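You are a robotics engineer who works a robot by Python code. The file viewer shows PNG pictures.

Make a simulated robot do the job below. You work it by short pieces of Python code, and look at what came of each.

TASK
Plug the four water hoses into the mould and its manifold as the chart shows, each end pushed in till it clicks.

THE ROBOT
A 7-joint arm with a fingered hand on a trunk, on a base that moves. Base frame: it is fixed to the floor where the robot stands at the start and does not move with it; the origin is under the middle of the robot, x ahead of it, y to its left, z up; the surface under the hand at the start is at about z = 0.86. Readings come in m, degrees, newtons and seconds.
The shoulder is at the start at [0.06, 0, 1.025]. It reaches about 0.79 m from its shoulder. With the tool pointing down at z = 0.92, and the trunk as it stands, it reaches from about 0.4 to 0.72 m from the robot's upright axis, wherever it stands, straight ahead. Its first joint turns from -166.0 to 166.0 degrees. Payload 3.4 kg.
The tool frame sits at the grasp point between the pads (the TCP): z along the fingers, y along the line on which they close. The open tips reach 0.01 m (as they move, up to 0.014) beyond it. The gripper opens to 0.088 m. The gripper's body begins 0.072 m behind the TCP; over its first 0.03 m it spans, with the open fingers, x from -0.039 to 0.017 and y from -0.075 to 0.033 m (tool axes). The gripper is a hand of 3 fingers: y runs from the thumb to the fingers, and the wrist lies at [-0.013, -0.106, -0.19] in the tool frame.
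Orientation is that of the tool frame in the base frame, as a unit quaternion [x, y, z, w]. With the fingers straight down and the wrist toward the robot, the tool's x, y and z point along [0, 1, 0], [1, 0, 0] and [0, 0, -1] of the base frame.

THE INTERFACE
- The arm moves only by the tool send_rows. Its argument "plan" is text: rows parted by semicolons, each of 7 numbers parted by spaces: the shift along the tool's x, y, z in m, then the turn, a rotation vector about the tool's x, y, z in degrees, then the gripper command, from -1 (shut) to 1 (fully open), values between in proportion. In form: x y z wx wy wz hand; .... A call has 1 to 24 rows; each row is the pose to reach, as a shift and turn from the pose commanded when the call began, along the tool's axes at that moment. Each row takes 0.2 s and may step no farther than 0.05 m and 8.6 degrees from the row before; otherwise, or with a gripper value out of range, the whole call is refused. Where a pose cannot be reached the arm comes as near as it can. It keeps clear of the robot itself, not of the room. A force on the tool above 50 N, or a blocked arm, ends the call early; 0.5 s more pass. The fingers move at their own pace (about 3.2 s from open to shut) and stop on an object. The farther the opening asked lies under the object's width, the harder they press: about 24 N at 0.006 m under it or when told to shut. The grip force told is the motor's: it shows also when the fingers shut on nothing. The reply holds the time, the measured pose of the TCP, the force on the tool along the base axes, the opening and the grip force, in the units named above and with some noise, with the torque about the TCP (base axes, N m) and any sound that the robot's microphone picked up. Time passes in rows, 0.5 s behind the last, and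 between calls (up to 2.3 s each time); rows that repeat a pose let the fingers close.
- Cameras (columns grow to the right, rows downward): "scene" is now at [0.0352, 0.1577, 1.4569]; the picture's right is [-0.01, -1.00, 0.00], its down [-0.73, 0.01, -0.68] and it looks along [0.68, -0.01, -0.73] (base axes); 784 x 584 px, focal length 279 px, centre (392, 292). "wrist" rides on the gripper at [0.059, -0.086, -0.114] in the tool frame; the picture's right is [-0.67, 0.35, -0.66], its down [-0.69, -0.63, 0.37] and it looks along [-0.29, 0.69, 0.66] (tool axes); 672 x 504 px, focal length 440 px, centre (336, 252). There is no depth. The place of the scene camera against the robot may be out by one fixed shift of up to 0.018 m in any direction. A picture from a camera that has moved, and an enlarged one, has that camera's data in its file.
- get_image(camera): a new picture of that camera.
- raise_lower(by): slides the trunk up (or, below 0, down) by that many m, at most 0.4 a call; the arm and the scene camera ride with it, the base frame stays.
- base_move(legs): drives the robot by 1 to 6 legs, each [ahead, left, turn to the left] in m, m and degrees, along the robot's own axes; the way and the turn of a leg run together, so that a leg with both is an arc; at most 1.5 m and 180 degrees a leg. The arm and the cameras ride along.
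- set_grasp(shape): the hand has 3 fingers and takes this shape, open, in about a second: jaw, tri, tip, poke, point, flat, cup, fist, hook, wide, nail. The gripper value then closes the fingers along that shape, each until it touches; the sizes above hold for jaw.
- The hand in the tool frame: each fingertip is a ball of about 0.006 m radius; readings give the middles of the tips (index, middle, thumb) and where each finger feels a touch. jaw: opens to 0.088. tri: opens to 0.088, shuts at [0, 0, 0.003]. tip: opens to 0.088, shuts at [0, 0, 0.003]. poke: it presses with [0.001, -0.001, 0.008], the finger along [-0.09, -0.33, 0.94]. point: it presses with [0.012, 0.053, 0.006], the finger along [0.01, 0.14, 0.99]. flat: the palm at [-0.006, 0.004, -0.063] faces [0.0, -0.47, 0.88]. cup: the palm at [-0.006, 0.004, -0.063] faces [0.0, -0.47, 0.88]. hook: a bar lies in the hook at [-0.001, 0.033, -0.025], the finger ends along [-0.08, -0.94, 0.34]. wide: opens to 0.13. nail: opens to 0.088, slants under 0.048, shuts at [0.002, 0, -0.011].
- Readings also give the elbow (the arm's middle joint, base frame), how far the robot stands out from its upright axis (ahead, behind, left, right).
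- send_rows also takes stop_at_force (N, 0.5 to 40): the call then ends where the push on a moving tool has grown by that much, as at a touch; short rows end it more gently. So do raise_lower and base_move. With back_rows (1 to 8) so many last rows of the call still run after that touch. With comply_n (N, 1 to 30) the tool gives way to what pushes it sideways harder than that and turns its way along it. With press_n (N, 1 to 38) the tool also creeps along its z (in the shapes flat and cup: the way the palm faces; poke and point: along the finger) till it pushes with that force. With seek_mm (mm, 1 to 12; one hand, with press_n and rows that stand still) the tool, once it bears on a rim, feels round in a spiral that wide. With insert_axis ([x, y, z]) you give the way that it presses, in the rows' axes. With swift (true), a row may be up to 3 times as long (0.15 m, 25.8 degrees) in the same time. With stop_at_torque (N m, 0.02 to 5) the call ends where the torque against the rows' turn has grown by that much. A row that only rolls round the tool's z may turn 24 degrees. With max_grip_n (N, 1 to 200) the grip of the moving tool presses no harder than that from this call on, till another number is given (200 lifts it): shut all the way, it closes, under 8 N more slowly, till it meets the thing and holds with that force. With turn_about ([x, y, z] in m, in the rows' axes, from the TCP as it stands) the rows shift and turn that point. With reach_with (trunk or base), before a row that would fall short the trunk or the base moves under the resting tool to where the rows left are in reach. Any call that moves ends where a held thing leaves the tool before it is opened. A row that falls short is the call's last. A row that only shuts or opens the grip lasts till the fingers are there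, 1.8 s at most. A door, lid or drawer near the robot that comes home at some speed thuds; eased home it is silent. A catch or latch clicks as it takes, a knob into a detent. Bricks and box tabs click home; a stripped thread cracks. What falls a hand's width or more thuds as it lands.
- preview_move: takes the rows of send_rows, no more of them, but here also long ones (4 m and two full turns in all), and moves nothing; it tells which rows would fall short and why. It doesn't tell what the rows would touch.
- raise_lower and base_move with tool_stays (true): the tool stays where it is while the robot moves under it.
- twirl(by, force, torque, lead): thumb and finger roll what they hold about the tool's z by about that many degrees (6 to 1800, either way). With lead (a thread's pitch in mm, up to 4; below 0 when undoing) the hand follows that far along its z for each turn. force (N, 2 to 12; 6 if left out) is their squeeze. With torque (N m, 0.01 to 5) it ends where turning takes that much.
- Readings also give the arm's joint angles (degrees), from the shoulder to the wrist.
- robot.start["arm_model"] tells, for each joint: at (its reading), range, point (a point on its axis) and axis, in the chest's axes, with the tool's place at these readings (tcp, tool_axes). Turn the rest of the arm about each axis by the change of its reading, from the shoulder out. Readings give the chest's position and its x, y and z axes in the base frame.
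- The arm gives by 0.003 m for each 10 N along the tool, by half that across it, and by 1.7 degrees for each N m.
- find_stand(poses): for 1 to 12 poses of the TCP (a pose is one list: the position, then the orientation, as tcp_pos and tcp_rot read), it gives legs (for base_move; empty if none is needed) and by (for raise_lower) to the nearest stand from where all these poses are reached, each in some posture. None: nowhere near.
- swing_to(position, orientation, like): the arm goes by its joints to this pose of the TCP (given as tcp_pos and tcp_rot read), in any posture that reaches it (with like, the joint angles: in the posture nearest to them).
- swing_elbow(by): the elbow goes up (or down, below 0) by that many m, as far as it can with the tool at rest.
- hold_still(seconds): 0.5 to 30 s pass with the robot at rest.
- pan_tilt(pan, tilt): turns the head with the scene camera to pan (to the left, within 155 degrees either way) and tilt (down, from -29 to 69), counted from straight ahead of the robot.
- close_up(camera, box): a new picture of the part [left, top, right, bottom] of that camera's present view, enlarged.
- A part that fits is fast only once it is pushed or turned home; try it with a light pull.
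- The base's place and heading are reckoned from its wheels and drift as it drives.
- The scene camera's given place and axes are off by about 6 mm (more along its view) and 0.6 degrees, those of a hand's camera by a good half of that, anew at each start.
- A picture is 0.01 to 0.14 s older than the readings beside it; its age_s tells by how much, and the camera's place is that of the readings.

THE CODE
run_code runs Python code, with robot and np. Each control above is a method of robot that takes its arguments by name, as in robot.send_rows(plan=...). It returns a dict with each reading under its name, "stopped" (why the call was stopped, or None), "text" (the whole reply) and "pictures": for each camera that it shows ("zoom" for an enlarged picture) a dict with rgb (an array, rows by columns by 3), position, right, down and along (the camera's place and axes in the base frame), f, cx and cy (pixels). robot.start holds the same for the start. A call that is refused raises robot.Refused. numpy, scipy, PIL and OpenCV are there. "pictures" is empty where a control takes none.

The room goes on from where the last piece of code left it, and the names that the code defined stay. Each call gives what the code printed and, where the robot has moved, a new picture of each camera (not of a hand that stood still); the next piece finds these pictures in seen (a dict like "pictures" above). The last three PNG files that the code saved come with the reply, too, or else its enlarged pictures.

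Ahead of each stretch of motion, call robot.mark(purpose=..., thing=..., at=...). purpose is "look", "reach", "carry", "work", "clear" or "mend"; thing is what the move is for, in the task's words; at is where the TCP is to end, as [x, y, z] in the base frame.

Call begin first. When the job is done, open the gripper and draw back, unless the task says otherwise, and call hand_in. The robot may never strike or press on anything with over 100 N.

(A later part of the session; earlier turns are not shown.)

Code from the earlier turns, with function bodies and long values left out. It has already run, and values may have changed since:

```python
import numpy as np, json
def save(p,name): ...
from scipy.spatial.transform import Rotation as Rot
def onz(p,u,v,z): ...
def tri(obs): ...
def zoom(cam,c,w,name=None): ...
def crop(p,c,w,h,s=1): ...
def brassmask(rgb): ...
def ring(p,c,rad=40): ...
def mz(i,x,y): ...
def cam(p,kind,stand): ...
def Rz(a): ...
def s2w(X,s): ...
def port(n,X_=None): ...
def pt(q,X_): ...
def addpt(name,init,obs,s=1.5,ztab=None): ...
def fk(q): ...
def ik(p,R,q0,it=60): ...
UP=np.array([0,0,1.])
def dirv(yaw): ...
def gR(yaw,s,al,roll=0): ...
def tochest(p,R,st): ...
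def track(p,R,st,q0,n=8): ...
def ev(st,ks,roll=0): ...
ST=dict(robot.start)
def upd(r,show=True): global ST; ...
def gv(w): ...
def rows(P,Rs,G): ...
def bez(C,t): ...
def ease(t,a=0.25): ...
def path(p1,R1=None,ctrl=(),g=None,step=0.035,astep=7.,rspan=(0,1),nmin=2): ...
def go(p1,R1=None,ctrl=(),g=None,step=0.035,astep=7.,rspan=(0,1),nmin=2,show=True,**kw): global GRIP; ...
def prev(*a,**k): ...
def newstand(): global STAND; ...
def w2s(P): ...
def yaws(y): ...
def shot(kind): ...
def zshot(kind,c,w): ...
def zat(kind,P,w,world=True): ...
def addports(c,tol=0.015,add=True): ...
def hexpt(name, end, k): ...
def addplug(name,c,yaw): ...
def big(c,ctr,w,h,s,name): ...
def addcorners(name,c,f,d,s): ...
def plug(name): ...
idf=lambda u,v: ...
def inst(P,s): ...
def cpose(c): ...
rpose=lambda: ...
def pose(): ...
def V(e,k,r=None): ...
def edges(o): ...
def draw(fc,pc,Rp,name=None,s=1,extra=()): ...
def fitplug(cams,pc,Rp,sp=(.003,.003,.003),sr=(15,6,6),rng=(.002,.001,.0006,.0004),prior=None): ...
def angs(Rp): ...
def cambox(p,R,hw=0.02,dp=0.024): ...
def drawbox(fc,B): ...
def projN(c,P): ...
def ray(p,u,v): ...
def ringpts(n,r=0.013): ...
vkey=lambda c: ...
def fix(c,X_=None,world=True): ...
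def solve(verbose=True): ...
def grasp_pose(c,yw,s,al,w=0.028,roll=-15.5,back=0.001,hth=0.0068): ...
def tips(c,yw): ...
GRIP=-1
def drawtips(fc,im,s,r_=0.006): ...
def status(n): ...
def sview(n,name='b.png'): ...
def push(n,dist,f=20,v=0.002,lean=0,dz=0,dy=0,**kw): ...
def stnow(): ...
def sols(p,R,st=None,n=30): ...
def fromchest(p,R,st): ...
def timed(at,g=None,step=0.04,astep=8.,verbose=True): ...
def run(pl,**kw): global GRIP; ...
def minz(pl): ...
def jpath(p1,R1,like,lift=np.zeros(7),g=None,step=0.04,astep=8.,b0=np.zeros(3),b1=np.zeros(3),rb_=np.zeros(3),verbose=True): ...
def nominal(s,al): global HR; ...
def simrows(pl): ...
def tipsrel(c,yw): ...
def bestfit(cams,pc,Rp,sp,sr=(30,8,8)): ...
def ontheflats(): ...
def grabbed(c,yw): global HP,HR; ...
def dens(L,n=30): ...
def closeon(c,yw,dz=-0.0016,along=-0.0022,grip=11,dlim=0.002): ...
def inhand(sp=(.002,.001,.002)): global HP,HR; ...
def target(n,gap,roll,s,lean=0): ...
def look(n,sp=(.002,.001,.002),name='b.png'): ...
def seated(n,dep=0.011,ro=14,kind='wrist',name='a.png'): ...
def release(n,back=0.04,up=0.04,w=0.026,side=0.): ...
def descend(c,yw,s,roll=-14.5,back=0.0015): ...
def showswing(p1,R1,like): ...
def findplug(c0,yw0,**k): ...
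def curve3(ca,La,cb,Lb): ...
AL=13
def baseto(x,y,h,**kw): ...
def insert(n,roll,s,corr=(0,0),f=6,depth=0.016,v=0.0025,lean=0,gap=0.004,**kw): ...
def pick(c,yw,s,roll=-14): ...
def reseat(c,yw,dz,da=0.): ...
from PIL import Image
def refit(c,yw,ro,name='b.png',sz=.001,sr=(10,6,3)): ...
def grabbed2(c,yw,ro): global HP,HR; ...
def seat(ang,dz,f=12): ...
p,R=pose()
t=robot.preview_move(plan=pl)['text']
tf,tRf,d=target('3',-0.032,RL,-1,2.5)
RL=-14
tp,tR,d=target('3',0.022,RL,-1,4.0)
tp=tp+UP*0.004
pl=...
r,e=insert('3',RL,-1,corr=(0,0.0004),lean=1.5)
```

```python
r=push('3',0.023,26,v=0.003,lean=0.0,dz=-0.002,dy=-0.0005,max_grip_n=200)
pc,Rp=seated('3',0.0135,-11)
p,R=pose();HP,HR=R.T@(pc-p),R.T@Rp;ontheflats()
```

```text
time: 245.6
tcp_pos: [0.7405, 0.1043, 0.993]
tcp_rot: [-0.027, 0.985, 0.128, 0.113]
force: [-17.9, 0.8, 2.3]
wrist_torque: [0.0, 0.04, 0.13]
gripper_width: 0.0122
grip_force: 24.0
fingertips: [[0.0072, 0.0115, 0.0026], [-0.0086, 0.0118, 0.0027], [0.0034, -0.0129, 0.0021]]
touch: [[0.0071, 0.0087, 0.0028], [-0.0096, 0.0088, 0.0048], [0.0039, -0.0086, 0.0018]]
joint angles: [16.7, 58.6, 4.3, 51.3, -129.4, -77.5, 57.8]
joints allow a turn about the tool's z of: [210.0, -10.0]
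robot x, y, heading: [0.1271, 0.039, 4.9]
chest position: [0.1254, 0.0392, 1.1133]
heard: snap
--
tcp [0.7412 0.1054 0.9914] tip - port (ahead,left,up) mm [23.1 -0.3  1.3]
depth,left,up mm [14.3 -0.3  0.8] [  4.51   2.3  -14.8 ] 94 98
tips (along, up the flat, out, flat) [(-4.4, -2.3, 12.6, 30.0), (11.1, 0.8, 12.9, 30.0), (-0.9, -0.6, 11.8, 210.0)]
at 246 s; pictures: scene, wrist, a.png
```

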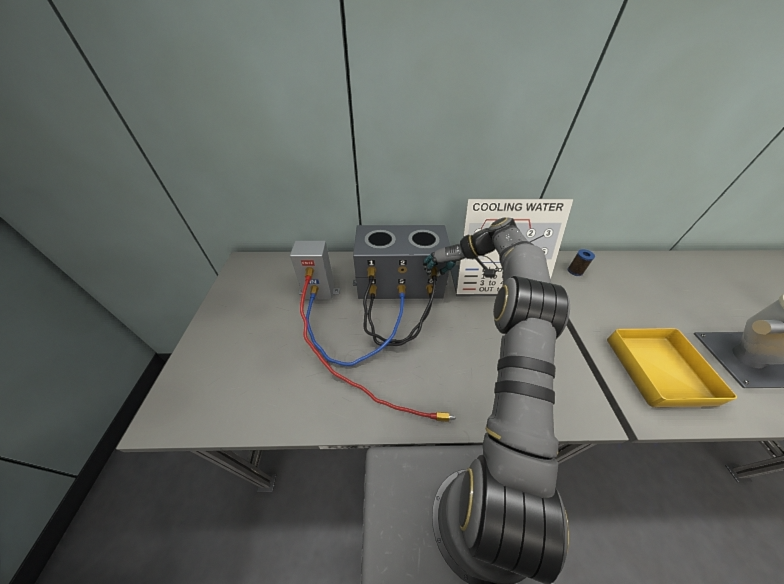

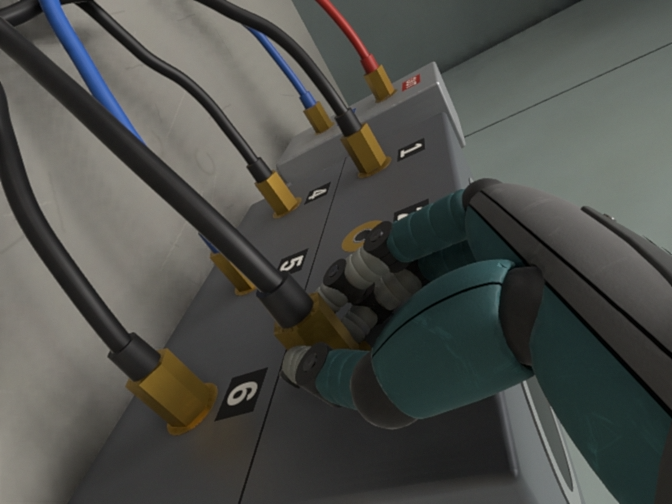

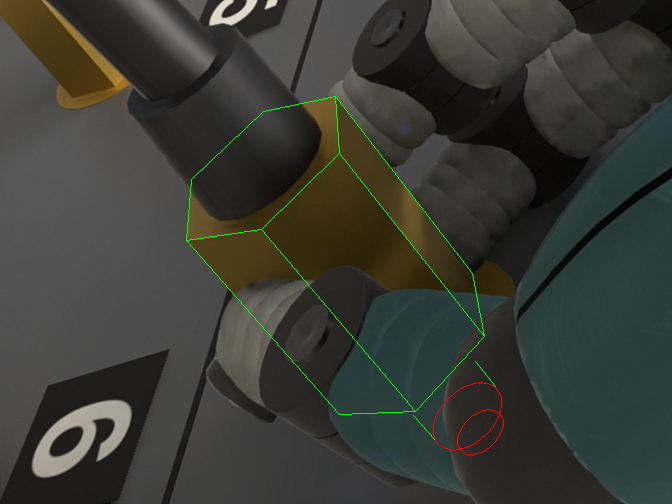

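```python
r=push('3',-0.014,26,v=0.003,dz=0.001)
pc,Rp=seated('3',0.015,-14)
pc,Rp=seated('6',0.016,42,name='b.png')
```

```text
time: 247.2
tcp_pos: [0.7352, 0.1045, 0.9916]
tcp_rot: [-0.025, 0.985, 0.126, 0.118]
force: [7.4, 1.8, 3.6]
wrist_torque: [0.0, -0.02, 0.04]
gripper_width: 0.012
grip_force: 23.6
fingertips: [[0.001, 0.0117, 0.0029], [-0.0099, 0.0126, 0.0036], [0.0008, -0.0117, 0.0015]]
touch: [[0.0008, 0.0086, 0.0025], [-0.0096, 0.0094, 0.0028], [0.0002, -0.0089, 0.0018]]
joint angles: [17.2, 55.3, 4.4, 57.1, -128.6, -75.5, 55.2]
joints allow a turn about the tool's z of: [220.0, -20.0]
robot x, y, heading: [0.1274, 0.039, 4.9]
chest position: [0.128, 0.0408, 1.1131]
--
tcp [0.7382 0.1058 0.9908] tip - port (ahead,left,up) mm [11.4  0.3  0.5]
depth,left,up mm [15.2  0.4  1.1] [  4.08   1.95 -14.52] 88 91
depth,left,up mm [15.9  0.6  1.4] [ 5.08  1.84 42.44] 171 175
at 247 s; pictures: scene, wrist, a.png, b.png
```

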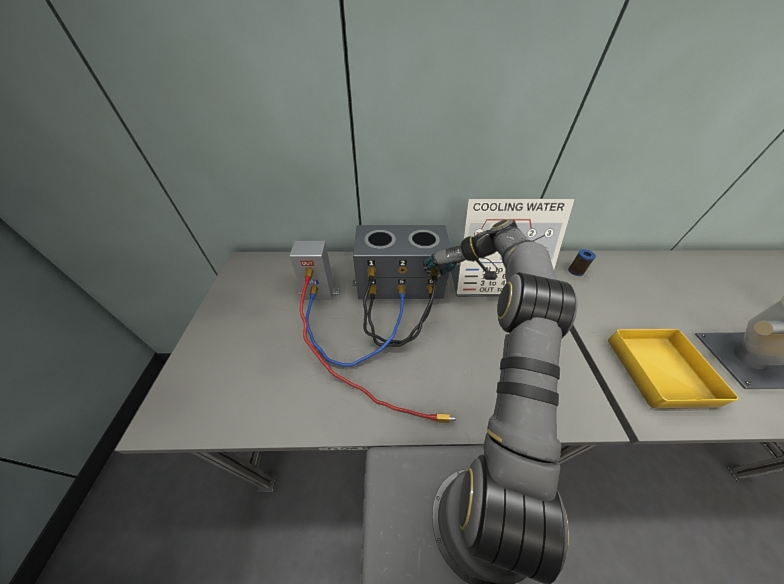

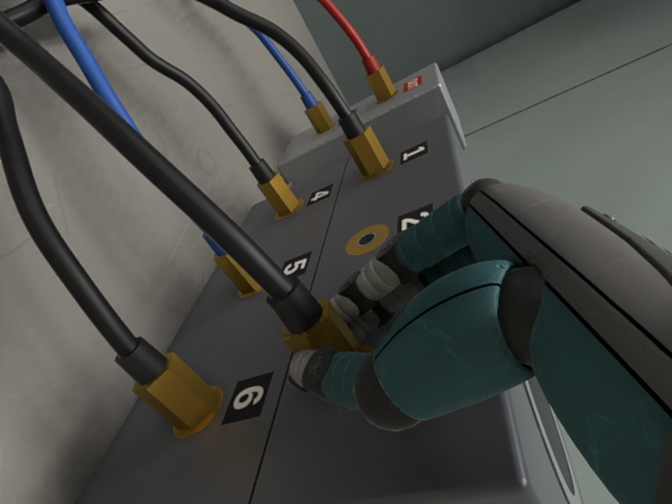

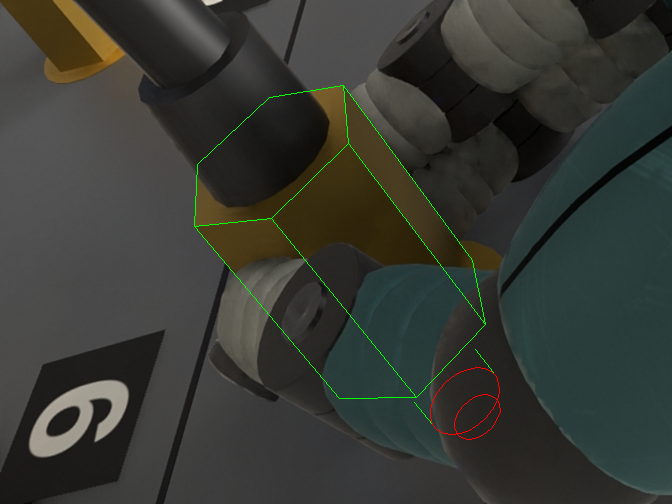

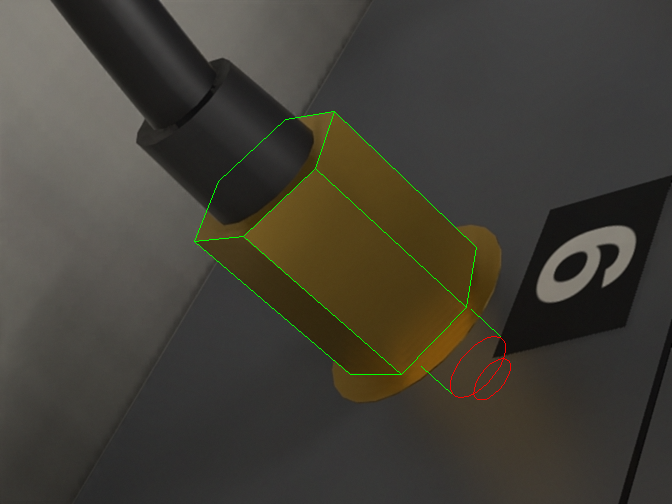

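```python
r=release('3',0.035,0.035,w=0.024,side=0.)
pc,Rp=seated('3',0.016,-14)
c,yw,ro=findplug(np.array([0.378,0.08,0]),-86,kinds=('scene',),sz=.001,name='b.png')
tg,Rg=grasp_pose(c,yw,-1,AL,w=0.024,roll=-17,back=0.007,hth=0.0072)
st=stnow();print(st)
for bk in (0.17,0.19,0.21,0.23):
    s2=list(st);s2[0]-=bk*np.cos(np.radians(st[2]));s2[1]-=bk*np.sin(np.radians(st[2]));print(bk);sols(tg,Rg,st=s2,n=10)
q=Rot.from_matrix(Rg).as_quat()
print(robot.find_stand(poses=[[*map(float,tg),*map(float,q)],[*map(float,tg+UP*0.05),*map(float,q)]])['text'])
```

```text
time: 250.6
tcp_pos: [0.7006, 0.093, 1.027]
tcp_rot: [-0.025, 0.985, 0.126, 0.115]
force: [0.6, 1.0, -0.5]
wrist_torque: [0.0, 0.03, 0.03]
gripper_width: 0.0242
grip_force: 0.1
fingertips: [[0.0048, 0.0184, 0.0028], [-0.01, 0.0183, 0.0034], [-0.0001, -0.0193, 0.0022]]
joint angles: [19.1, 43.8, 3.8, 70.3, -127.9, -76.2, 53.1]
joints allow a turn about the tool's z of: [100.0, -50.0]
robot x, y, heading: [0.1271, 0.039, 4.9]
chest position: [0.1281, 0.0387, 1.1144]
--
depth,left,up mm [13.8 -0.3  0.1] [  4.34   1.17 -14.32] 84 85
scene [0.3788 0.0799 0.8681] yaw,pitch,roll [-90.73   2.37  -9.69] 113 182
(0.1281, 0.0387, np.float64(5.094318693148637), 1.1144)
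0.17
wrist [ 0.2707  0.0716 -0.0914] d 0.241
[-37.    30.   -16.   145.    39.   -46.   -12.     0.21]
[ -1.    30.    17.   145.    41.   -55.   -28.     0.21]
[-97.    78.   -66.   145.   164.    28.   -91.     0.04]
[-97.    78.   -66.   145.   164.    28.   -91.     0.04]
[ -33.     29.    -13.    145.   -140.     47.    166.      0.21]
0.19
wrist [ 0.2907  0.0716 -0.0914] d 0.258
[-39.    32.   -21.   141.    38.   -42.   -12.     0.21]
[ -3.    30.    14.   141.    41.   -52.   -29.     0.21]
[-92.    76.   -66.   141.   164.    27.   -94.     0.05]
[-93.    78.   -66.   141.   162.    28.   -91.     0.04]
[ -37.     31.    -18.    141.   -141.     43.    167.      0.21]
0.21
wrist [ 0.3107  0.0716 -0.0914] d 0.276
[-91.    83.   -68.   137.   -25.   -29.    98.     0.02]
[-33.   32.  -16.  137.   39.  -41.  -16.    0.2]
[ 36.    47.    49.   137.    38.   -66.   -53.     0.16]
[-87.    75.   -66.   137.   164.    26.   -98.     0.06]
[ -61.     42.    -43.    137.   -150.     31.   -172.      0.18]
0.23
wrist [ 0.3307  0.0716 -0.0914] d 0.295
[-86.    80.   -68.   133.   -24.   -27.    92.     0.03]
[-33.   34.  -18.  133.   39.  -38.  -16.    0.2]
[ 31.    45.    45.   133.    39.   -61.   -52.     0.17]
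[ -83.     73.    -65.    133.    164.     25.   -101.      0.06]
[ -59.     44.    -43.    133.   -151.     29.   -172.      0.17]
legs: [[-0.075, -0.15, 0.0]]
by: 0.0
at 251 s; pictures: scene, wrist, a.png, b.png
```

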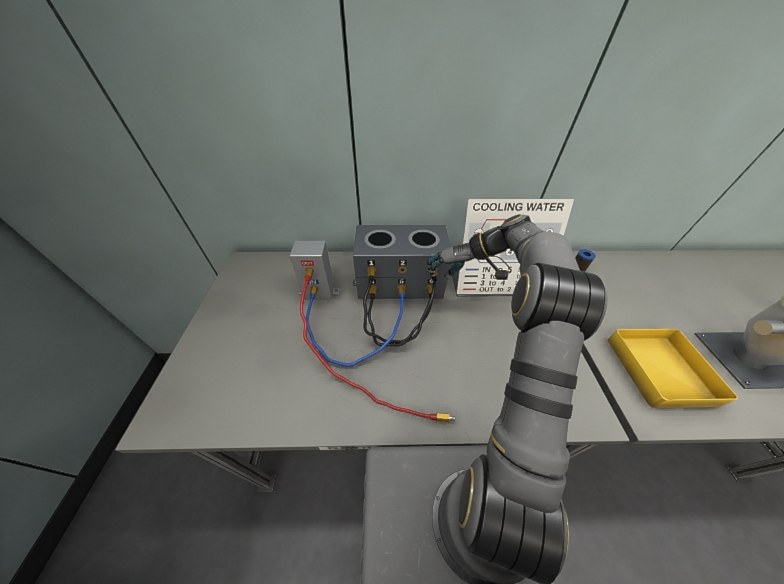

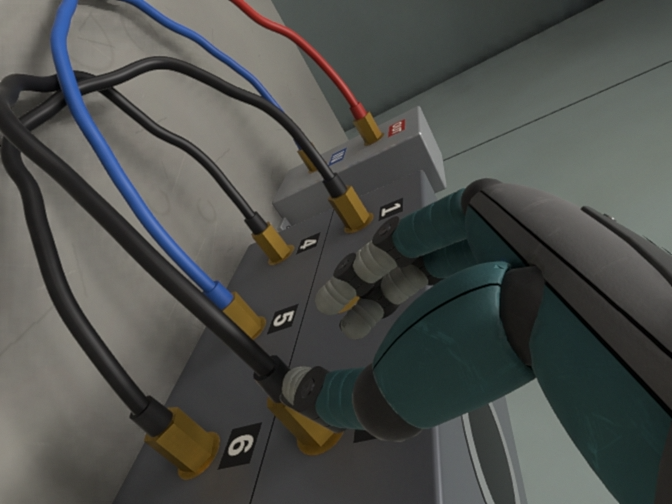

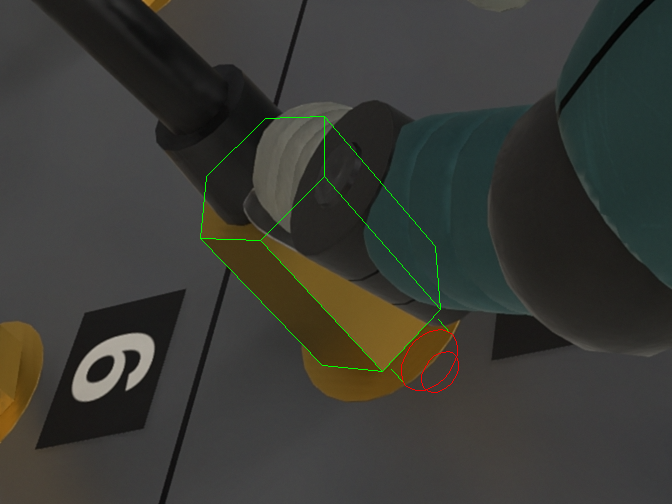

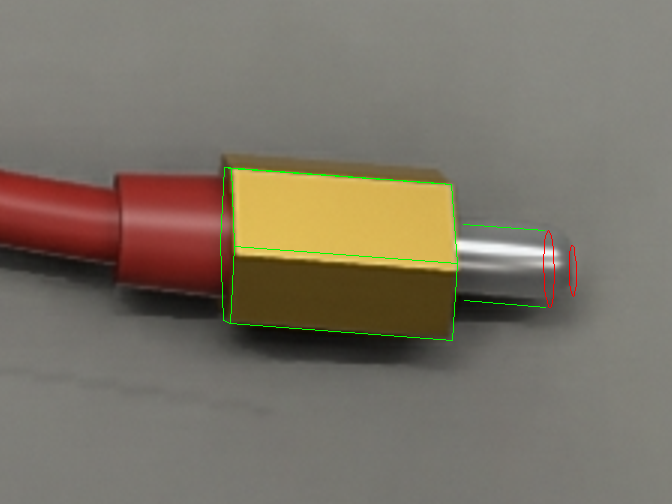

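```python
for n_,ro_ in (('6',42),('5',-18),('4',14),('1',14)):
    print(n_,end=' ');seated(n_,0.0155,ro_,name='c.png')
print('3',end=' ');seated('3',0.015,-14,name='c.png')
z=robot.close_up(camera='wrist',box=[255,375,375,465])['pictures']['zoom'];Image.fromarray(np.clip(z['rgb']*1.8,0,255).astype(np.uint8)).save('a.png')
z=robot.close_up(camera='wrist',box=[125,392,245,482])['pictures']['zoom'];Image.fromarray(np.clip(z['rgb']*1.8,0,255).astype(np.uint8)).save('b.png')
```

```text
6 depth,left,up mm [14.7 -0.1  0.2] [ 5.09  1.57 42.45] 161 163
5 depth,left,up mm [15.1 -0.2  0. ] [  5.42   1.45 -20.18] 88 102
4 depth,left,up mm [14.9 -0.4 -0. ] [ 5.59  1.72 31.43] 130 176
1 depth,left,up mm [14.  -1.  -0.1] [ 4.55  1.59 20.4 ] 158 166
3 depth,left,up mm [14.  -0.2  0. ] [  4.3    1.2  -14.39] 84 85
at 251 s; pictures: c.png, a.png, b.png
```

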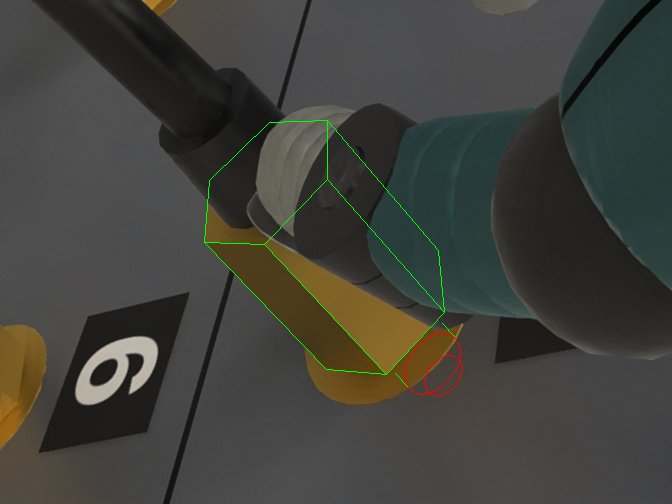

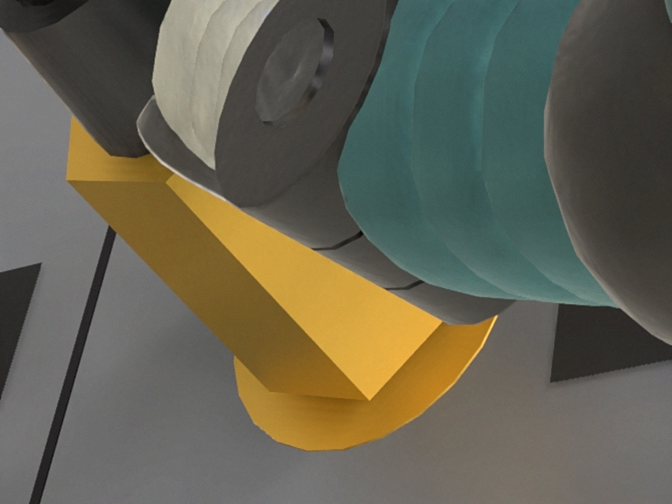

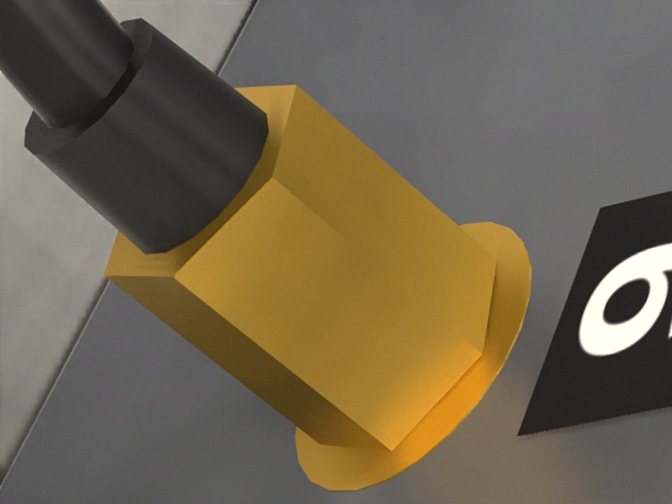

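```python
c=np.array([0.3795,0.0799,0.8684]);yw=-90.7
tg,Rg=grasp_pose(c,yw,-1,AL,w=0.024,roll=-17,back=0.007,hth=0.0072)
robot.mark(purpose='reach',thing='free end of the red hose',at=list(map(float,tg)))
r=upd(robot.base_move(legs=[[-0.205,0,0]]));newstand()
c,yw,ro=findplug(c,yw,kinds=('scene',),sz=.001,name='b.png')
tg,Rg=grasp_pose(c,yw,-1,AL,w=0.024,roll=-17,back=0.007,hth=0.0072)
p,R=pose();print(p)
pl,g=path(tg+UP*0.022,Rg,ctrl=[np.array([tg[0]+0.025,tg[1],0.98])],g=gv(0.024),step=0.03,astep=7.)
t=robot.preview_move(plan=pl)['text'];print(pl.count(';')+1,t);simrows(pl)
```

```text
time: 252.6
tcp_pos: [0.4957, 0.0759, 1.0257]
tcp_rot: [-0.025, 0.985, 0.126, 0.114]
force: [0.4, -0.4, -0.3]
wrist_torque: [0.0, -0.01, -0.01]
gripper_width: 0.0242
grip_force: 0.0
fingertips: [[0.0048, 0.0184, 0.0028], [-0.01, 0.0183, 0.0034], [-0.0001, -0.0193, 0.0022]]
joint angles: [19.1, 43.9, 3.7, 70.2, -127.9, -76.3, 53.2]
robot x, y, heading: [-0.073, 0.0194, 5.2]
chest position: [-0.0753, 0.0214, 1.1141]
--
scene [0.382  0.0792 0.8684] yaw,pitch,roll [-92.6    3.44   1.45] 168 182
[0.4976 0.0771 1.026 ]
19 every row is in reach
fingertips at the last pose, as now bent (base frame): [[0.399, 0.088, 0.898], [0.398, 0.073, 0.902], [0.363, 0.085, 0.89]]
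model: q [-14.  26.   3. 139.  46. -44. -30.] err 0.0 lowest elbow z 1.282
at 253 s; pictures: scene, wrist, b.png
```

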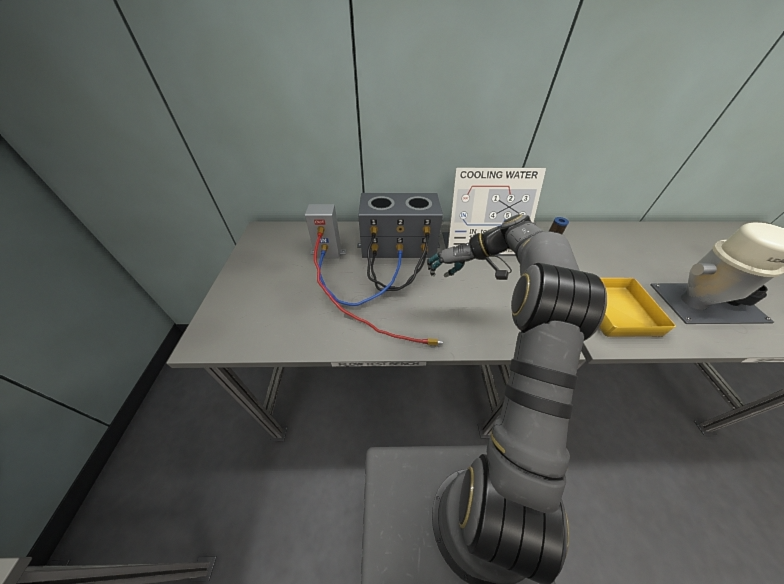

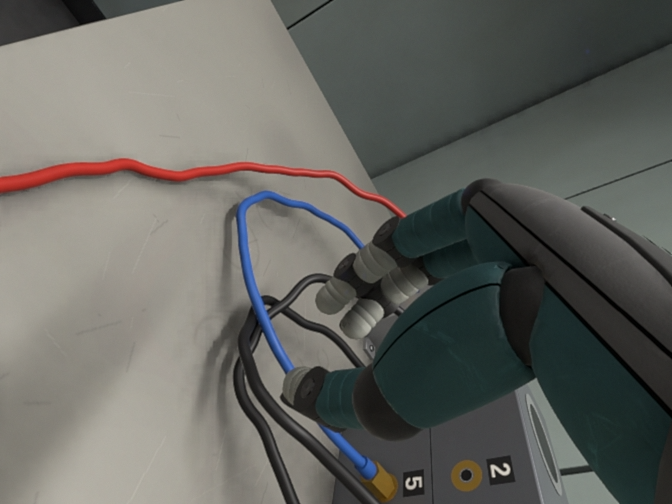

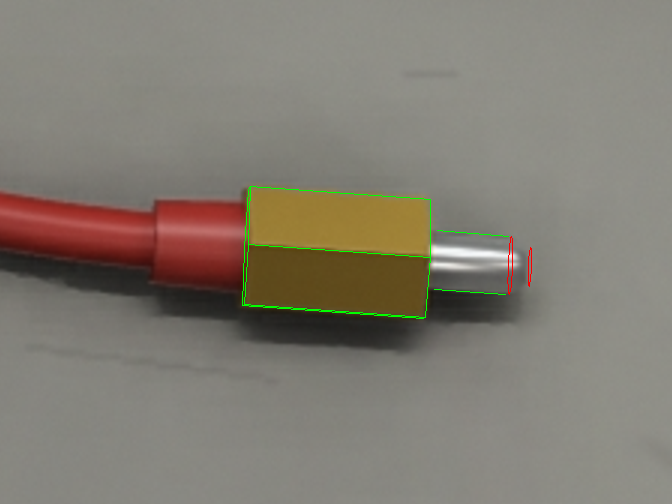

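```python
def jpath(pl):
    p,R=pose();q=np.array(ST['joint angles']);st=stnow();Q=[]
    for a in pl.split(';'):
        v=np.array(list(map(float,a.split())));q,e,J=track(p+R@v[:3],R@Rot.from_rotvec(np.radians(v[3:6])).as_matrix(),st,q,2);Q.append(q.copy())
    return np.array(Q)
yw=-90.;c=c+np.array([-0.001,0.0005,0])
tg,Rg=grasp_pose(c,yw,-1,AL,w=0.024,roll=-17,back=0.008,hth=0.0072)
pl,g=path(tg+UP*0.022,Rg,ctrl=[np.array([tg[0]+0.025,tg[1],0.98])],g=gv(0.024),step=0.03,astep=7.)
Q=jpath(pl);print(Q.round()[::2])
if Q[:,5].max()<-12 and robot.preview_move(plan=pl)['text'].startswith('every'):
    r=run(pl,max_grip_n=8)
    c,yw,ro=refit(c,yw,0,sz=.0006);tips(c,yw)
```

```text
[[  19.   43.    4.   72. -127.  -75.   53.]
 [  20.   37.    4.   83. -124.  -68.   51.]
 [  21.   28.    5.  101. -114.  -54.   47.]
 [  21.   20.    7.  117.  -98.  -41.   40.]
 [  20.   16.   10.  129.  -71.  -31.   24.]
 [  12.   14.    8.  138.  -32.  -28.   -1.]
 [  -0.   17.    4.  142.    5.  -33.  -20.]
 [  -9.   22.    3.  141.   30.  -40.  -27.]
 [ -12.   25.    4.  140.   41.  -44.  -29.]]
time: 256.6
tcp_pos: [0.379, 0.0858, 0.8965]
tcp_rot: [0.706, 0.683, 0.022, 0.184]
force: [-0.4, -0.4, 0.1]
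wrist_torque: [0.03, 0.02, 0.03]
gripper_width: 0.0242
grip_force: 0.1
fingertips: [[0.0048, 0.0184, 0.0028], [-0.01, 0.0183, 0.0034], [-0.0001, -0.0193, 0.0022]]
joint angles: [-13.2, 24.8, 2.4, 139.7, 42.0, -43.5, -29.0]
joints allow a turn about the tool's z of: [310.0, -50.0]
robot x, y, heading: [-0.0729, 0.0194, 5.2]
chest position: [-0.0753, 0.0219, 1.1141]
--
refit [0.3819 0.0808 0.8691] [-90.11   0.04  -0.06] (145, 145)
tips rel. plug mm [array([-10.4,  17.6,  28.5]), array([ 4.1, 16.8, 31.2]), array([ -5.6, -19. ,  19.2])]
at 257 s; pictures: scene, wrist, b.png
```

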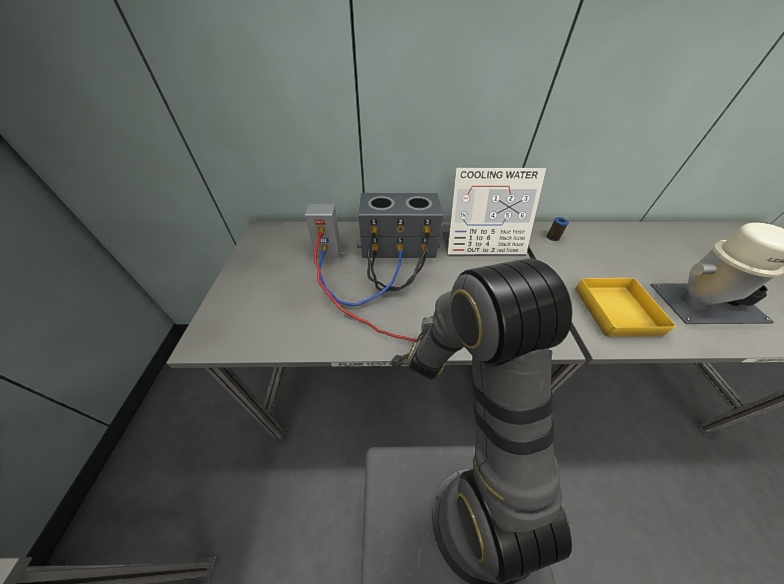

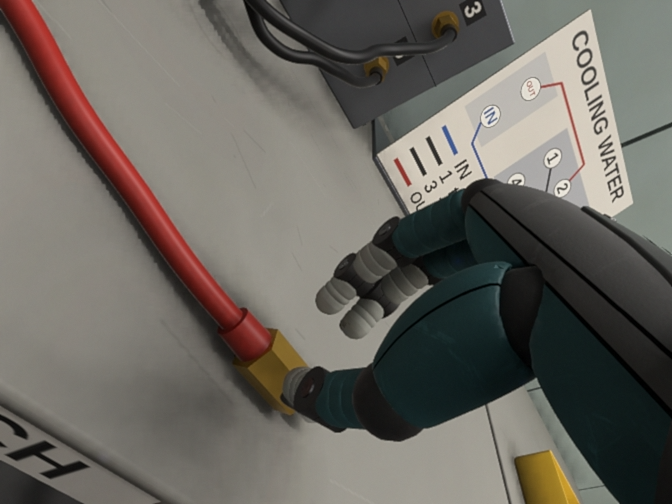

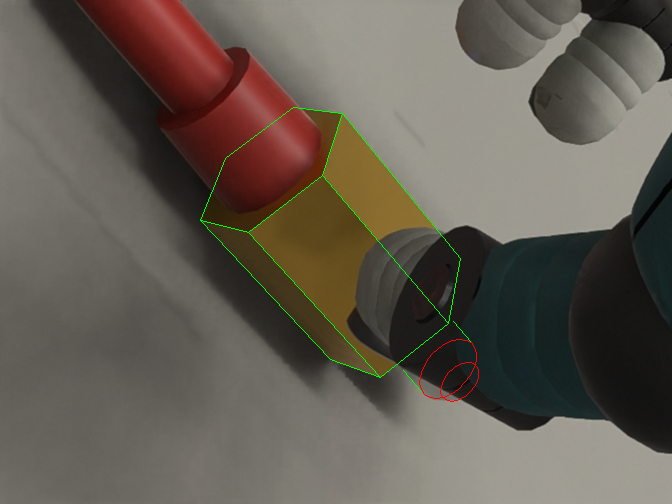

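```python
c,ok=descend(c,yw,-1,roll=-17,back=0.007)
T=tipsrel(c,yw);print(ok,T*1000)
if T[2][2]<0.0 and ('touch' in ST or ST['stopped']):
    r=closeon(c,yw,dz=-0.0028,along=-0.004,grip=8,dlim=0.0015)
    if 0.012<r['gripper_width']<0.019 and 0.0045<HP[2]<0.0075 and abs(HP[0]+0.006)<0.003:
        r=seat(7,-0.0024)
```

```text
time: 258.6
tcp_pos: [0.3788, 0.0857, 0.8772]
tcp_rot: [0.707, 0.683, 0.023, 0.181]
force: [-0.6, 0.2, -0.3]
wrist_torque: [-0.01, 0.03, -0.02]
gripper_width: 0.0242
grip_force: 0.0
fingertips: [[0.0048, 0.0184, 0.0028], [-0.01, 0.0183, 0.0034], [-0.0003, -0.0177, 0.0019]]
joint angles: [-12.6, 29.9, 2.6, 138.2, 39.1, -46.2, -25.4]
joints allow a turn about the tool's z of: [310.0, -60.0]
robot x, y, heading: [-0.0729, 0.0194, 5.2]
chest position: [-0.0753, 0.0218, 1.1141]
stopped in row 7: the force on the tool changed by as much as was asked; the commanded pose now lies on the row's line, as far along as the tool got
--
[0.381  0.0878 0.8744] [0.3815 0.0879 0.8742]
wrist [0.3815 0.0814 0.868 ] yaw,pitch,roll [-90.23  -0.1   -0.02] 83 85
refit [0.3815 0.0813 0.868 ] [-90.28  -0.08  -0.02] (92, 95)
tips rel. plug mm [array([-10.6,  18.6,   7.9]), array([ 4. , 17.7, 10.4]), array([ -5.8, -16.5,  -0.7])]
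False [[-10.6103  18.624    7.8743]
 [  3.952   17.7408  10.4376]
 [ -5.8419 -16.5069  -0.676 ]]
line 0.0042 dz,dl,da [-0.0028 -0.0008 -0.0007]
time: 259.8
tcp_pos: [0.38, 0.0882, 0.8753]
tcp_rot: [0.707, 0.683, 0.024, 0.182]
force: [0.0, -0.4, 1.6]
mean force: [0.69, -0.58, 3.13]
wrist_torque: [-0.02, 0.0, -0.01]
gripper_width: 0.0164
grip_force: 7.8
fingertips: [[0.0056, 0.0141, 0.0023], [-0.0096, 0.0134, 0.0032], [-0.0002, -0.0134, 0.0022]]
touch: [[0.0054, 0.0102, 0.004], [-0.0093, 0.0091, 0.0034], [-0.0006, -0.0083, 0.0029]]
joint angles: [-12.8, 30.4, 2.7, 138.1, 39.1, -46.7, -25.1]
joints allow a turn about the tool's z of: [310.0, -60.0]
robot x, y, heading: [-0.0729, 0.0194, 5.2]
chest position: [-0.0755, 0.0217, 1.1141]
--
[0.3824 0.0809 0.8683] [-91.84   0.1   -0.17] 62 69
in hand [-0.006   0.      0.0065] [-0.9765 -0.0313  0.2133]
tips (along, up the flat, out, flat) [(-12.7, -1.5, 13.7, 30.0), (2.4, 0.9, 14.0, 30.0), (-6.2, 5.9, 12.6, 210.0)]
time: 261.3
tcp_pos: [0.3816, 0.088, 0.8725]
tcp_rot: [0.71, 0.69, -0.013, 0.143]
force: [1.6, -0.2, 10.0]
wrist_torque: [-0.04, -0.09, -0.01]
gripper_width: 0.0174
grip_force: 8.4
fingertips: [[0.0041, 0.0135, 0.0035], [-0.0096, 0.0134, 0.0032], [-0.001, -0.0141, 0.002]]
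touch: [[0.0057, 0.011, 0.0036], [-0.0088, 0.009, 0.0048], [-0.0012, -0.0091, 0.0023]]
joint angles: [-12.8, 28.3, 1.4, 135.1, 44.7, -36.4, -32.5]
joints allow a turn about the tool's z of: [320.0, -240.0]
robot x, y, heading: [-0.0729, 0.0194, 5.2]
chest position: [-0.0758, 0.0217, 1.1142]
--
[0.3829 0.0804 0.869 ] [-92.31   0.17  -3.27] 72 74
in hand [-0.0067 -0.0001  0.0048] [-0.977  -0.0319  0.2108]
tips (along, up the flat, out, flat) [(-11.3, -4.7, 12.5, 30.0), (2.1, -1.7, 13.7, 30.0), (-5.7, 5.4, 13.2, 210.0)]
at 261 s; pictures: scene, wrist, b.png, a.png
```

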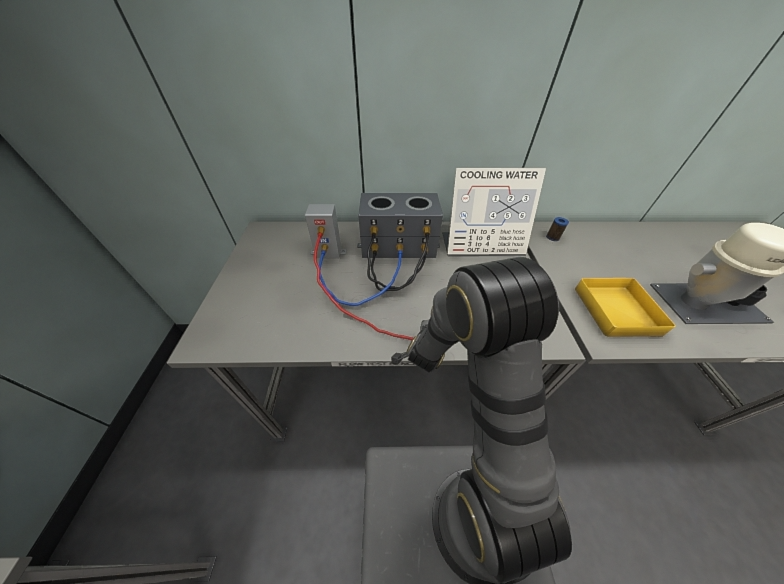

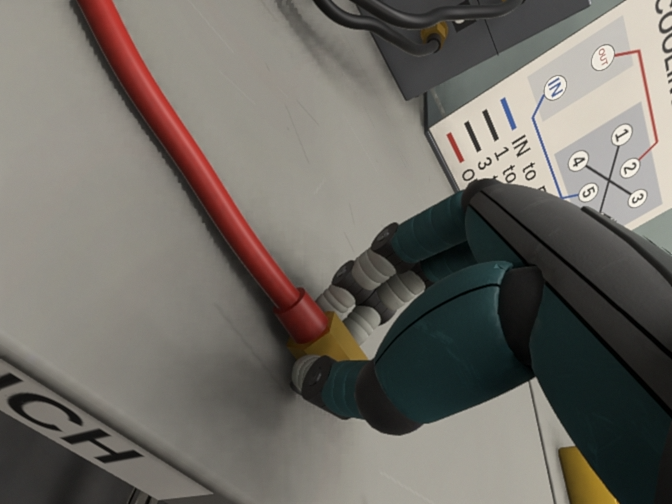

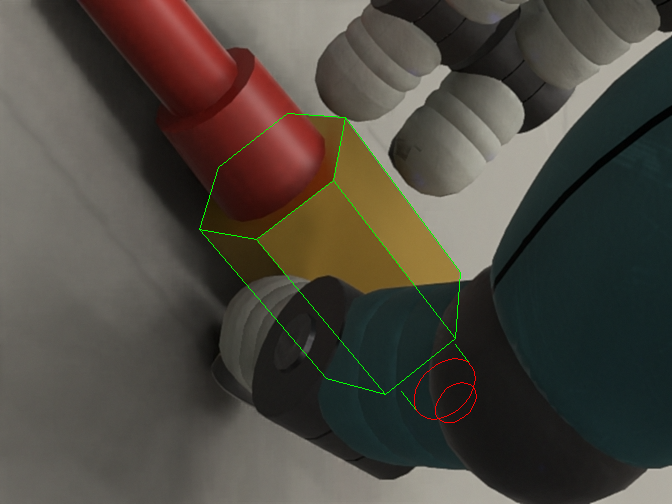

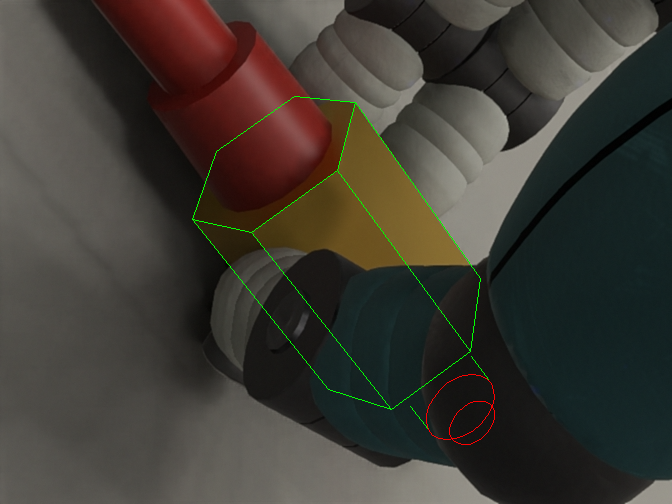

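```python
p,R=pose();pc,Rp=p+R@HP,R@HR;yw_,_,ro_=angs(Rp);lat=np.cross(UP,dirv(yw_))
P=[p+(lat*0.0035-UP*0.0005)*t for t in (.35,.75,1)]
r=run(rows(P,[R]*3,[GRIP]*3),stop_at_force=10)
grabbed2(pc+lat*0.002+UP*0.0004,yw_,ro_-8)
```

```text
time: 262.3
tcp_pos: [0.3834, 0.0879, 0.8728]
tcp_rot: [0.709, 0.692, -0.015, 0.139]
force: [-1.6, 1.5, 9.7]
wrist_torque: [0.01, 0.06, 0.03]
gripper_width: 0.0178
grip_force: 7.7
fingertips: [[0.0042, 0.013, 0.004], [-0.0096, 0.0134, 0.0032], [-0.0008, -0.0127, 0.0019]]
touch: [[0.0038, 0.0093, 0.0023], [-0.0093, 0.0092, 0.0042], [0.0003, -0.0116, 0.0042]]
joint angles: [-12.8, 28.7, 1.2, 134.5, 44.9, -35.8, -33.0]
joints allow a turn about the tool's z of: [320.0, -240.0]
robot x, y, heading: [-0.0729, 0.0194, 5.2]
chest position: [-0.0764, 0.0211, 1.1148]
--
[0.3822 0.0812 0.869 ] [-92.88   0.27 -15.22] 88 91
in hand [-0.007  -0.0013  0.0021] [-0.9775 -0.0425  0.2067]
tips (along, up the flat, out, flat) [(-11.2, -5.3, 13.5, 30.0), (2.1, -1.7, 14.7, 30.0), (-5.6, -0.2, 11.7, 210.0)]
at 262 s; pictures: scene, wrist, a.png
```

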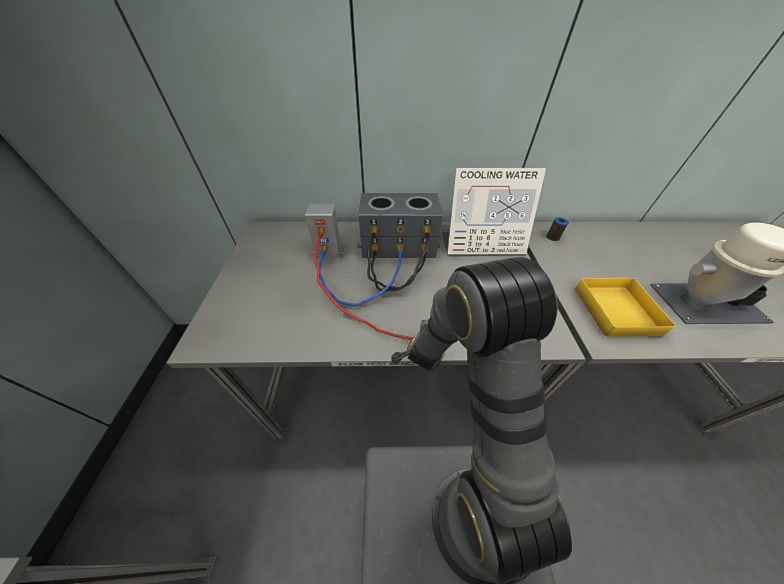

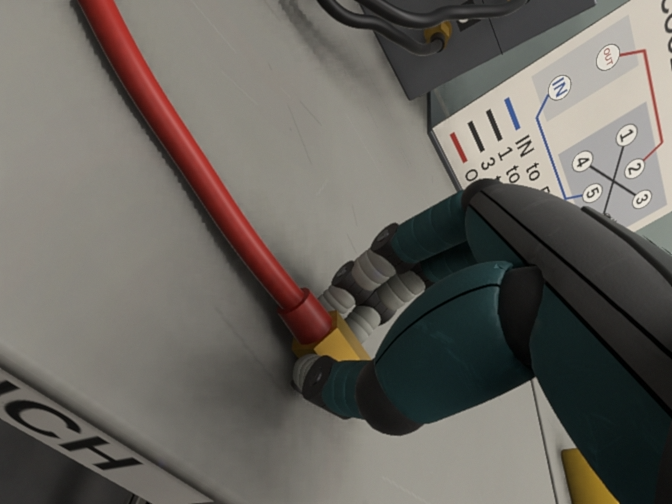

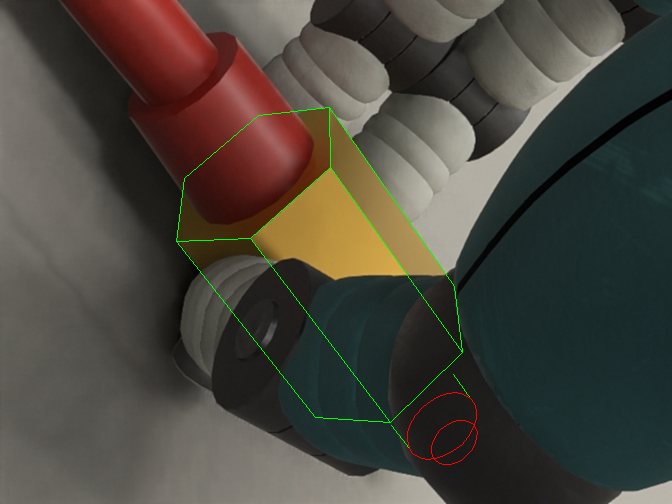

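```python
p,R=pose();RL=-14
tp,tR,d=target('2',0.022,RL,-1,4.0)
robot.mark(purpose='carry',thing='red hose end to port 2',at=list(map(float,tp)))
r=go(p+np.array([0.002,0.004,0.03]),Rz(np.radians(2))@R,step=0.014)
inhand()
p,R=pose();yw_=angs(R@HR)[0]
P1=np.array([0.43,0.105,1.025]);R1=gR(-38,-1,AL+2,-14)
pl,g=path(P1,R1,ctrl=[p+np.array([0.012,0.002,0.07])],step=0.02,astep=5.5)
t=robot.preview_move(plan=pl)['text'];print(pl.count(';')+1,t);print(jpath(pl).round())
```

```text
time: 264.1
tcp_pos: [0.3854, 0.0911, 0.8987]
tcp_rot: [0.698, 0.702, -0.011, 0.137]
force: [0.8, -0.1, -0.1]
wrist_torque: [-0.02, 0.04, -0.03]
gripper_width: 0.0176
grip_force: 7.4
fingertips: [[0.0042, 0.013, 0.004], [-0.0096, 0.0134, 0.0032], [-0.0002, -0.0127, 0.0021]]
touch: [[0.0039, 0.0102, 0.0031], [-0.0092, 0.009, 0.0028], [-0.0003, -0.0097, 0.0009]]
joint angles: [-13.2, 22.5, 0.2, 135.7, 46.5, -31.2, -37.2]
joints allow a turn about the tool's z of: [320.0, -240.0]
robot x, y, heading: [-0.0729, 0.0194, 5.2]
chest position: [-0.0772, 0.0217, 1.1128]
--
tcp [0.3858 0.0905 0.8964] in hand [-0.0068 -0.0014  0.0029] [-0.9824 -0.0571  0.1781] yaw,pitch,roll [-91.99   1.42 -16.55] inl 89 93
tips (along, up the flat, out, flat) [(-11.4, -3.8, 13.6, 30.0), (2.0, -0.6, 14.9, 30.0), (-5.9, 0.3, 11.7, 210.0)]
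13 every row is in reach
fingertips at the last pose, as now bent (base frame): [[0.436, 0.118, 1.027], [0.445, 0.11, 1.031], [0.423, 0.096, 1.023]]
[[-13.  22.   0. 136.  45. -31. -37.]
 [-12.  21.   0. 136.  41. -30. -36.]
 [ -9.  18.   1. 137.  34. -27. -35.]
 [ -5.  15.   2. 138.  24. -24. -31.]
 [ -0.  13.   5. 138.  12. -21. -26.]
 [  6.  11.   9. 137.  -3. -18. -17.]
 [ 14.  10.  15. 136. -22. -17.  -4.]
 [ 23.   9.  21. 134. -44. -16.  12.]
 [ 28.   9.  25. 131. -65. -18.  28.]
 [ 31.   9.  26. 128. -81. -21.  40.]
 [ 32.   9.  26. 126. -90. -24.  46.]
 [ 32.  10.  25. 124. -95. -26.  49.]
 [ 32.  10.  25. 123. -97. -27.  50.]]
at 264 s; pictures: scene, wrist, a.png
```

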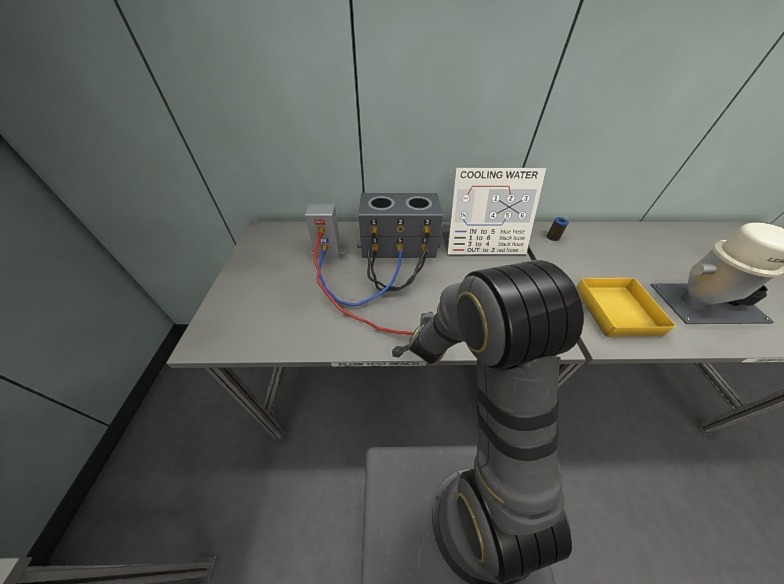

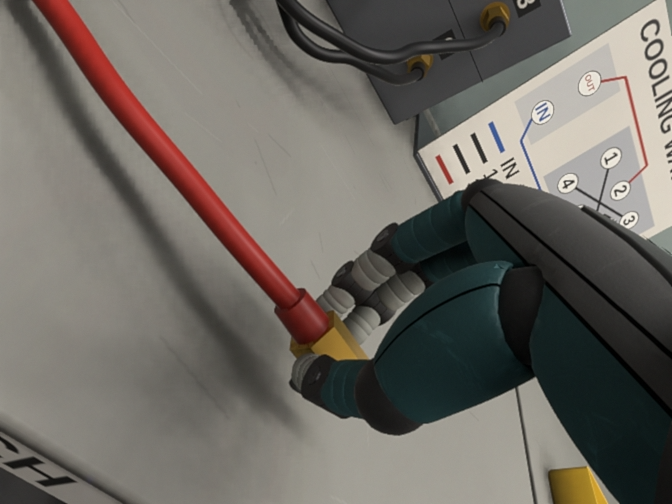

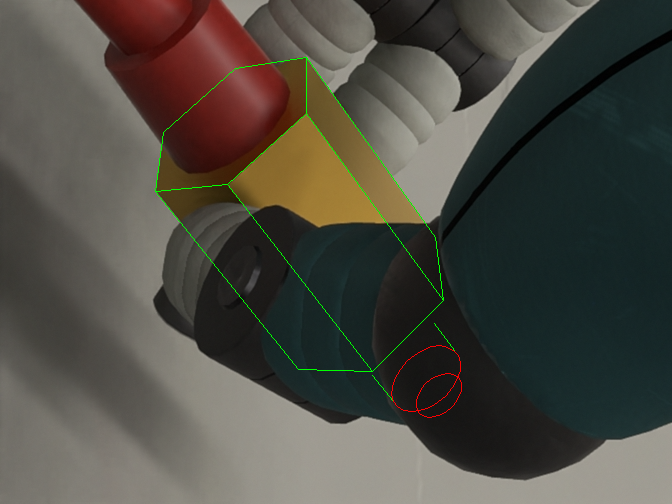

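```python
P1=np.array([0.43,0.115,1.025]);R1=gR(-36,-1,AL+2,-19)
pl,g=path(P1,R1,ctrl=[p+np.array([0.015,0.002,0.06])],step=0.016,astep=4.5)
t=robot.preview_move(plan=pl)['text'];print(pl.count(';')+1,t);Q=jpath(pl);print(Q.round()[::3],np.abs(np.diff(Q,axis=0)).max(0))
assert t.startswith('every')
r=run(pl,max_grip_n=16)
inhand()
if not r['stopped'] and r['grip_force']>12 and 0.001<HP[2]<0.005:
    r=upd(robot.base_move(legs=[[0.196,0.01,0]]));newstand()
    inhand()
    z=zat('scene',port('2'),170);save(z,'b.png');print(addports(z,0.025,add=False))
```

```text
16 every row is in reach
fingertips at the last pose, as now bent (base frame): [[0.435, 0.129, 1.029], [0.445, 0.12, 1.032], [0.423, 0.106, 1.022]]
[[-13.  23.   0. 136.  45. -31. -37.]
 [ -7.  18.   2. 138.  29. -28. -31.]
 [  5.  13.   8. 138.  -3. -23. -16.]
 [ 20.  10.  17. 135. -44. -23.  11.]
 [ 26.  10.  19. 128. -77. -29.  33.]
 [ 27.  11.  19. 125. -86. -33.  39.]] [ 5.1386  2.0387  3.1716  2.2743 14.0295  2.5889  9.6223]
time: 267.9
tcp_pos: [0.4302, 0.115, 1.0274]
tcp_rot: [0.322, 0.924, 0.115, 0.173]
force: [-0.6, -1.0, -0.7]
wrist_torque: [0.01, 0.0, -0.01]
gripper_width: 0.0142
grip_force: 16.2
fingertips: [[0.0056, 0.0125, 0.0025], [-0.0087, 0.0127, 0.0033], [-0.0002, -0.0127, 0.0021]]
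touch: [[0.0053, 0.0092, 0.0026], [-0.0089, 0.0076, 0.0031], [0.0002, -0.0089, 0.0025]]
joint angles: [26.0, 10.3, 18.2, 124.9, -86.5, -33.0, 39.7]
joints allow a turn about the tool's z of: [30.0, -300.0]
robot x, y, heading: [-0.0729, 0.0194, 5.2]
chest position: [-0.0773, 0.0215, 1.1128]
--
tcp [0.4312 0.1149 1.0284] in hand [-0.0062 -0.0014  0.0034] [-0.985  -0.0539  0.164 ] yaw,pitch,roll [-40.6    4.31  -5.97] inl 72 79
tips (along, up the flat, out, flat) [(-12.6, -2.2, 13.1, 30.0), (1.6, -0.7, 14.2, 30.0), (-5.6, 1.2, 11.5, 210.0)]
time: 269.7
tcp_pos: [0.626, 0.1401, 1.0279]
tcp_rot: [0.323, 0.923, 0.115, 0.173]
force: [-0.4, -0.4, -0.8]
wrist_torque: [-0.03, 0.02, 0.01]
gripper_width: 0.0147
grip_force: 16.3
fingertips: [[0.0056, 0.0125, 0.0025], [-0.0107, 0.013, 0.0032], [-0.0002, -0.0127, 0.0021]]
touch: [[0.0063, 0.0088, 0.0039], [-0.0091, 0.0085, 0.0032], [0.0006, -0.0094, 0.0019]]
joint angles: [26.0, 10.5, 18.2, 124.7, -86.7, -33.1, 39.8]
robot x, y, heading: [0.1194, 0.0474, 4.8]
chest position: [0.119, 0.0463, 1.1141]
--
tcp [0.6263 0.1421 1.0272] in hand [-0.0066 -0.001   0.0032] [-0.9842 -0.014   0.1766] yaw,pitch,roll [-38.12   4.37  -7.25] inl 65 77
tips (along, up the flat, out, flat) [(-12.3, -2.3, 13.2, 30.0), (3.8, -0.2, 14.1, 30.0), (-6.4, 0.7, 11.8, 210.0)]
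  scene 2 off mm [ 3.8 -2.1] size [1.003 0.99 ]
{'2': array([397.1773, 287.5255])}
at 270 s; pictures: scene, wrist, a.png, b.png
```

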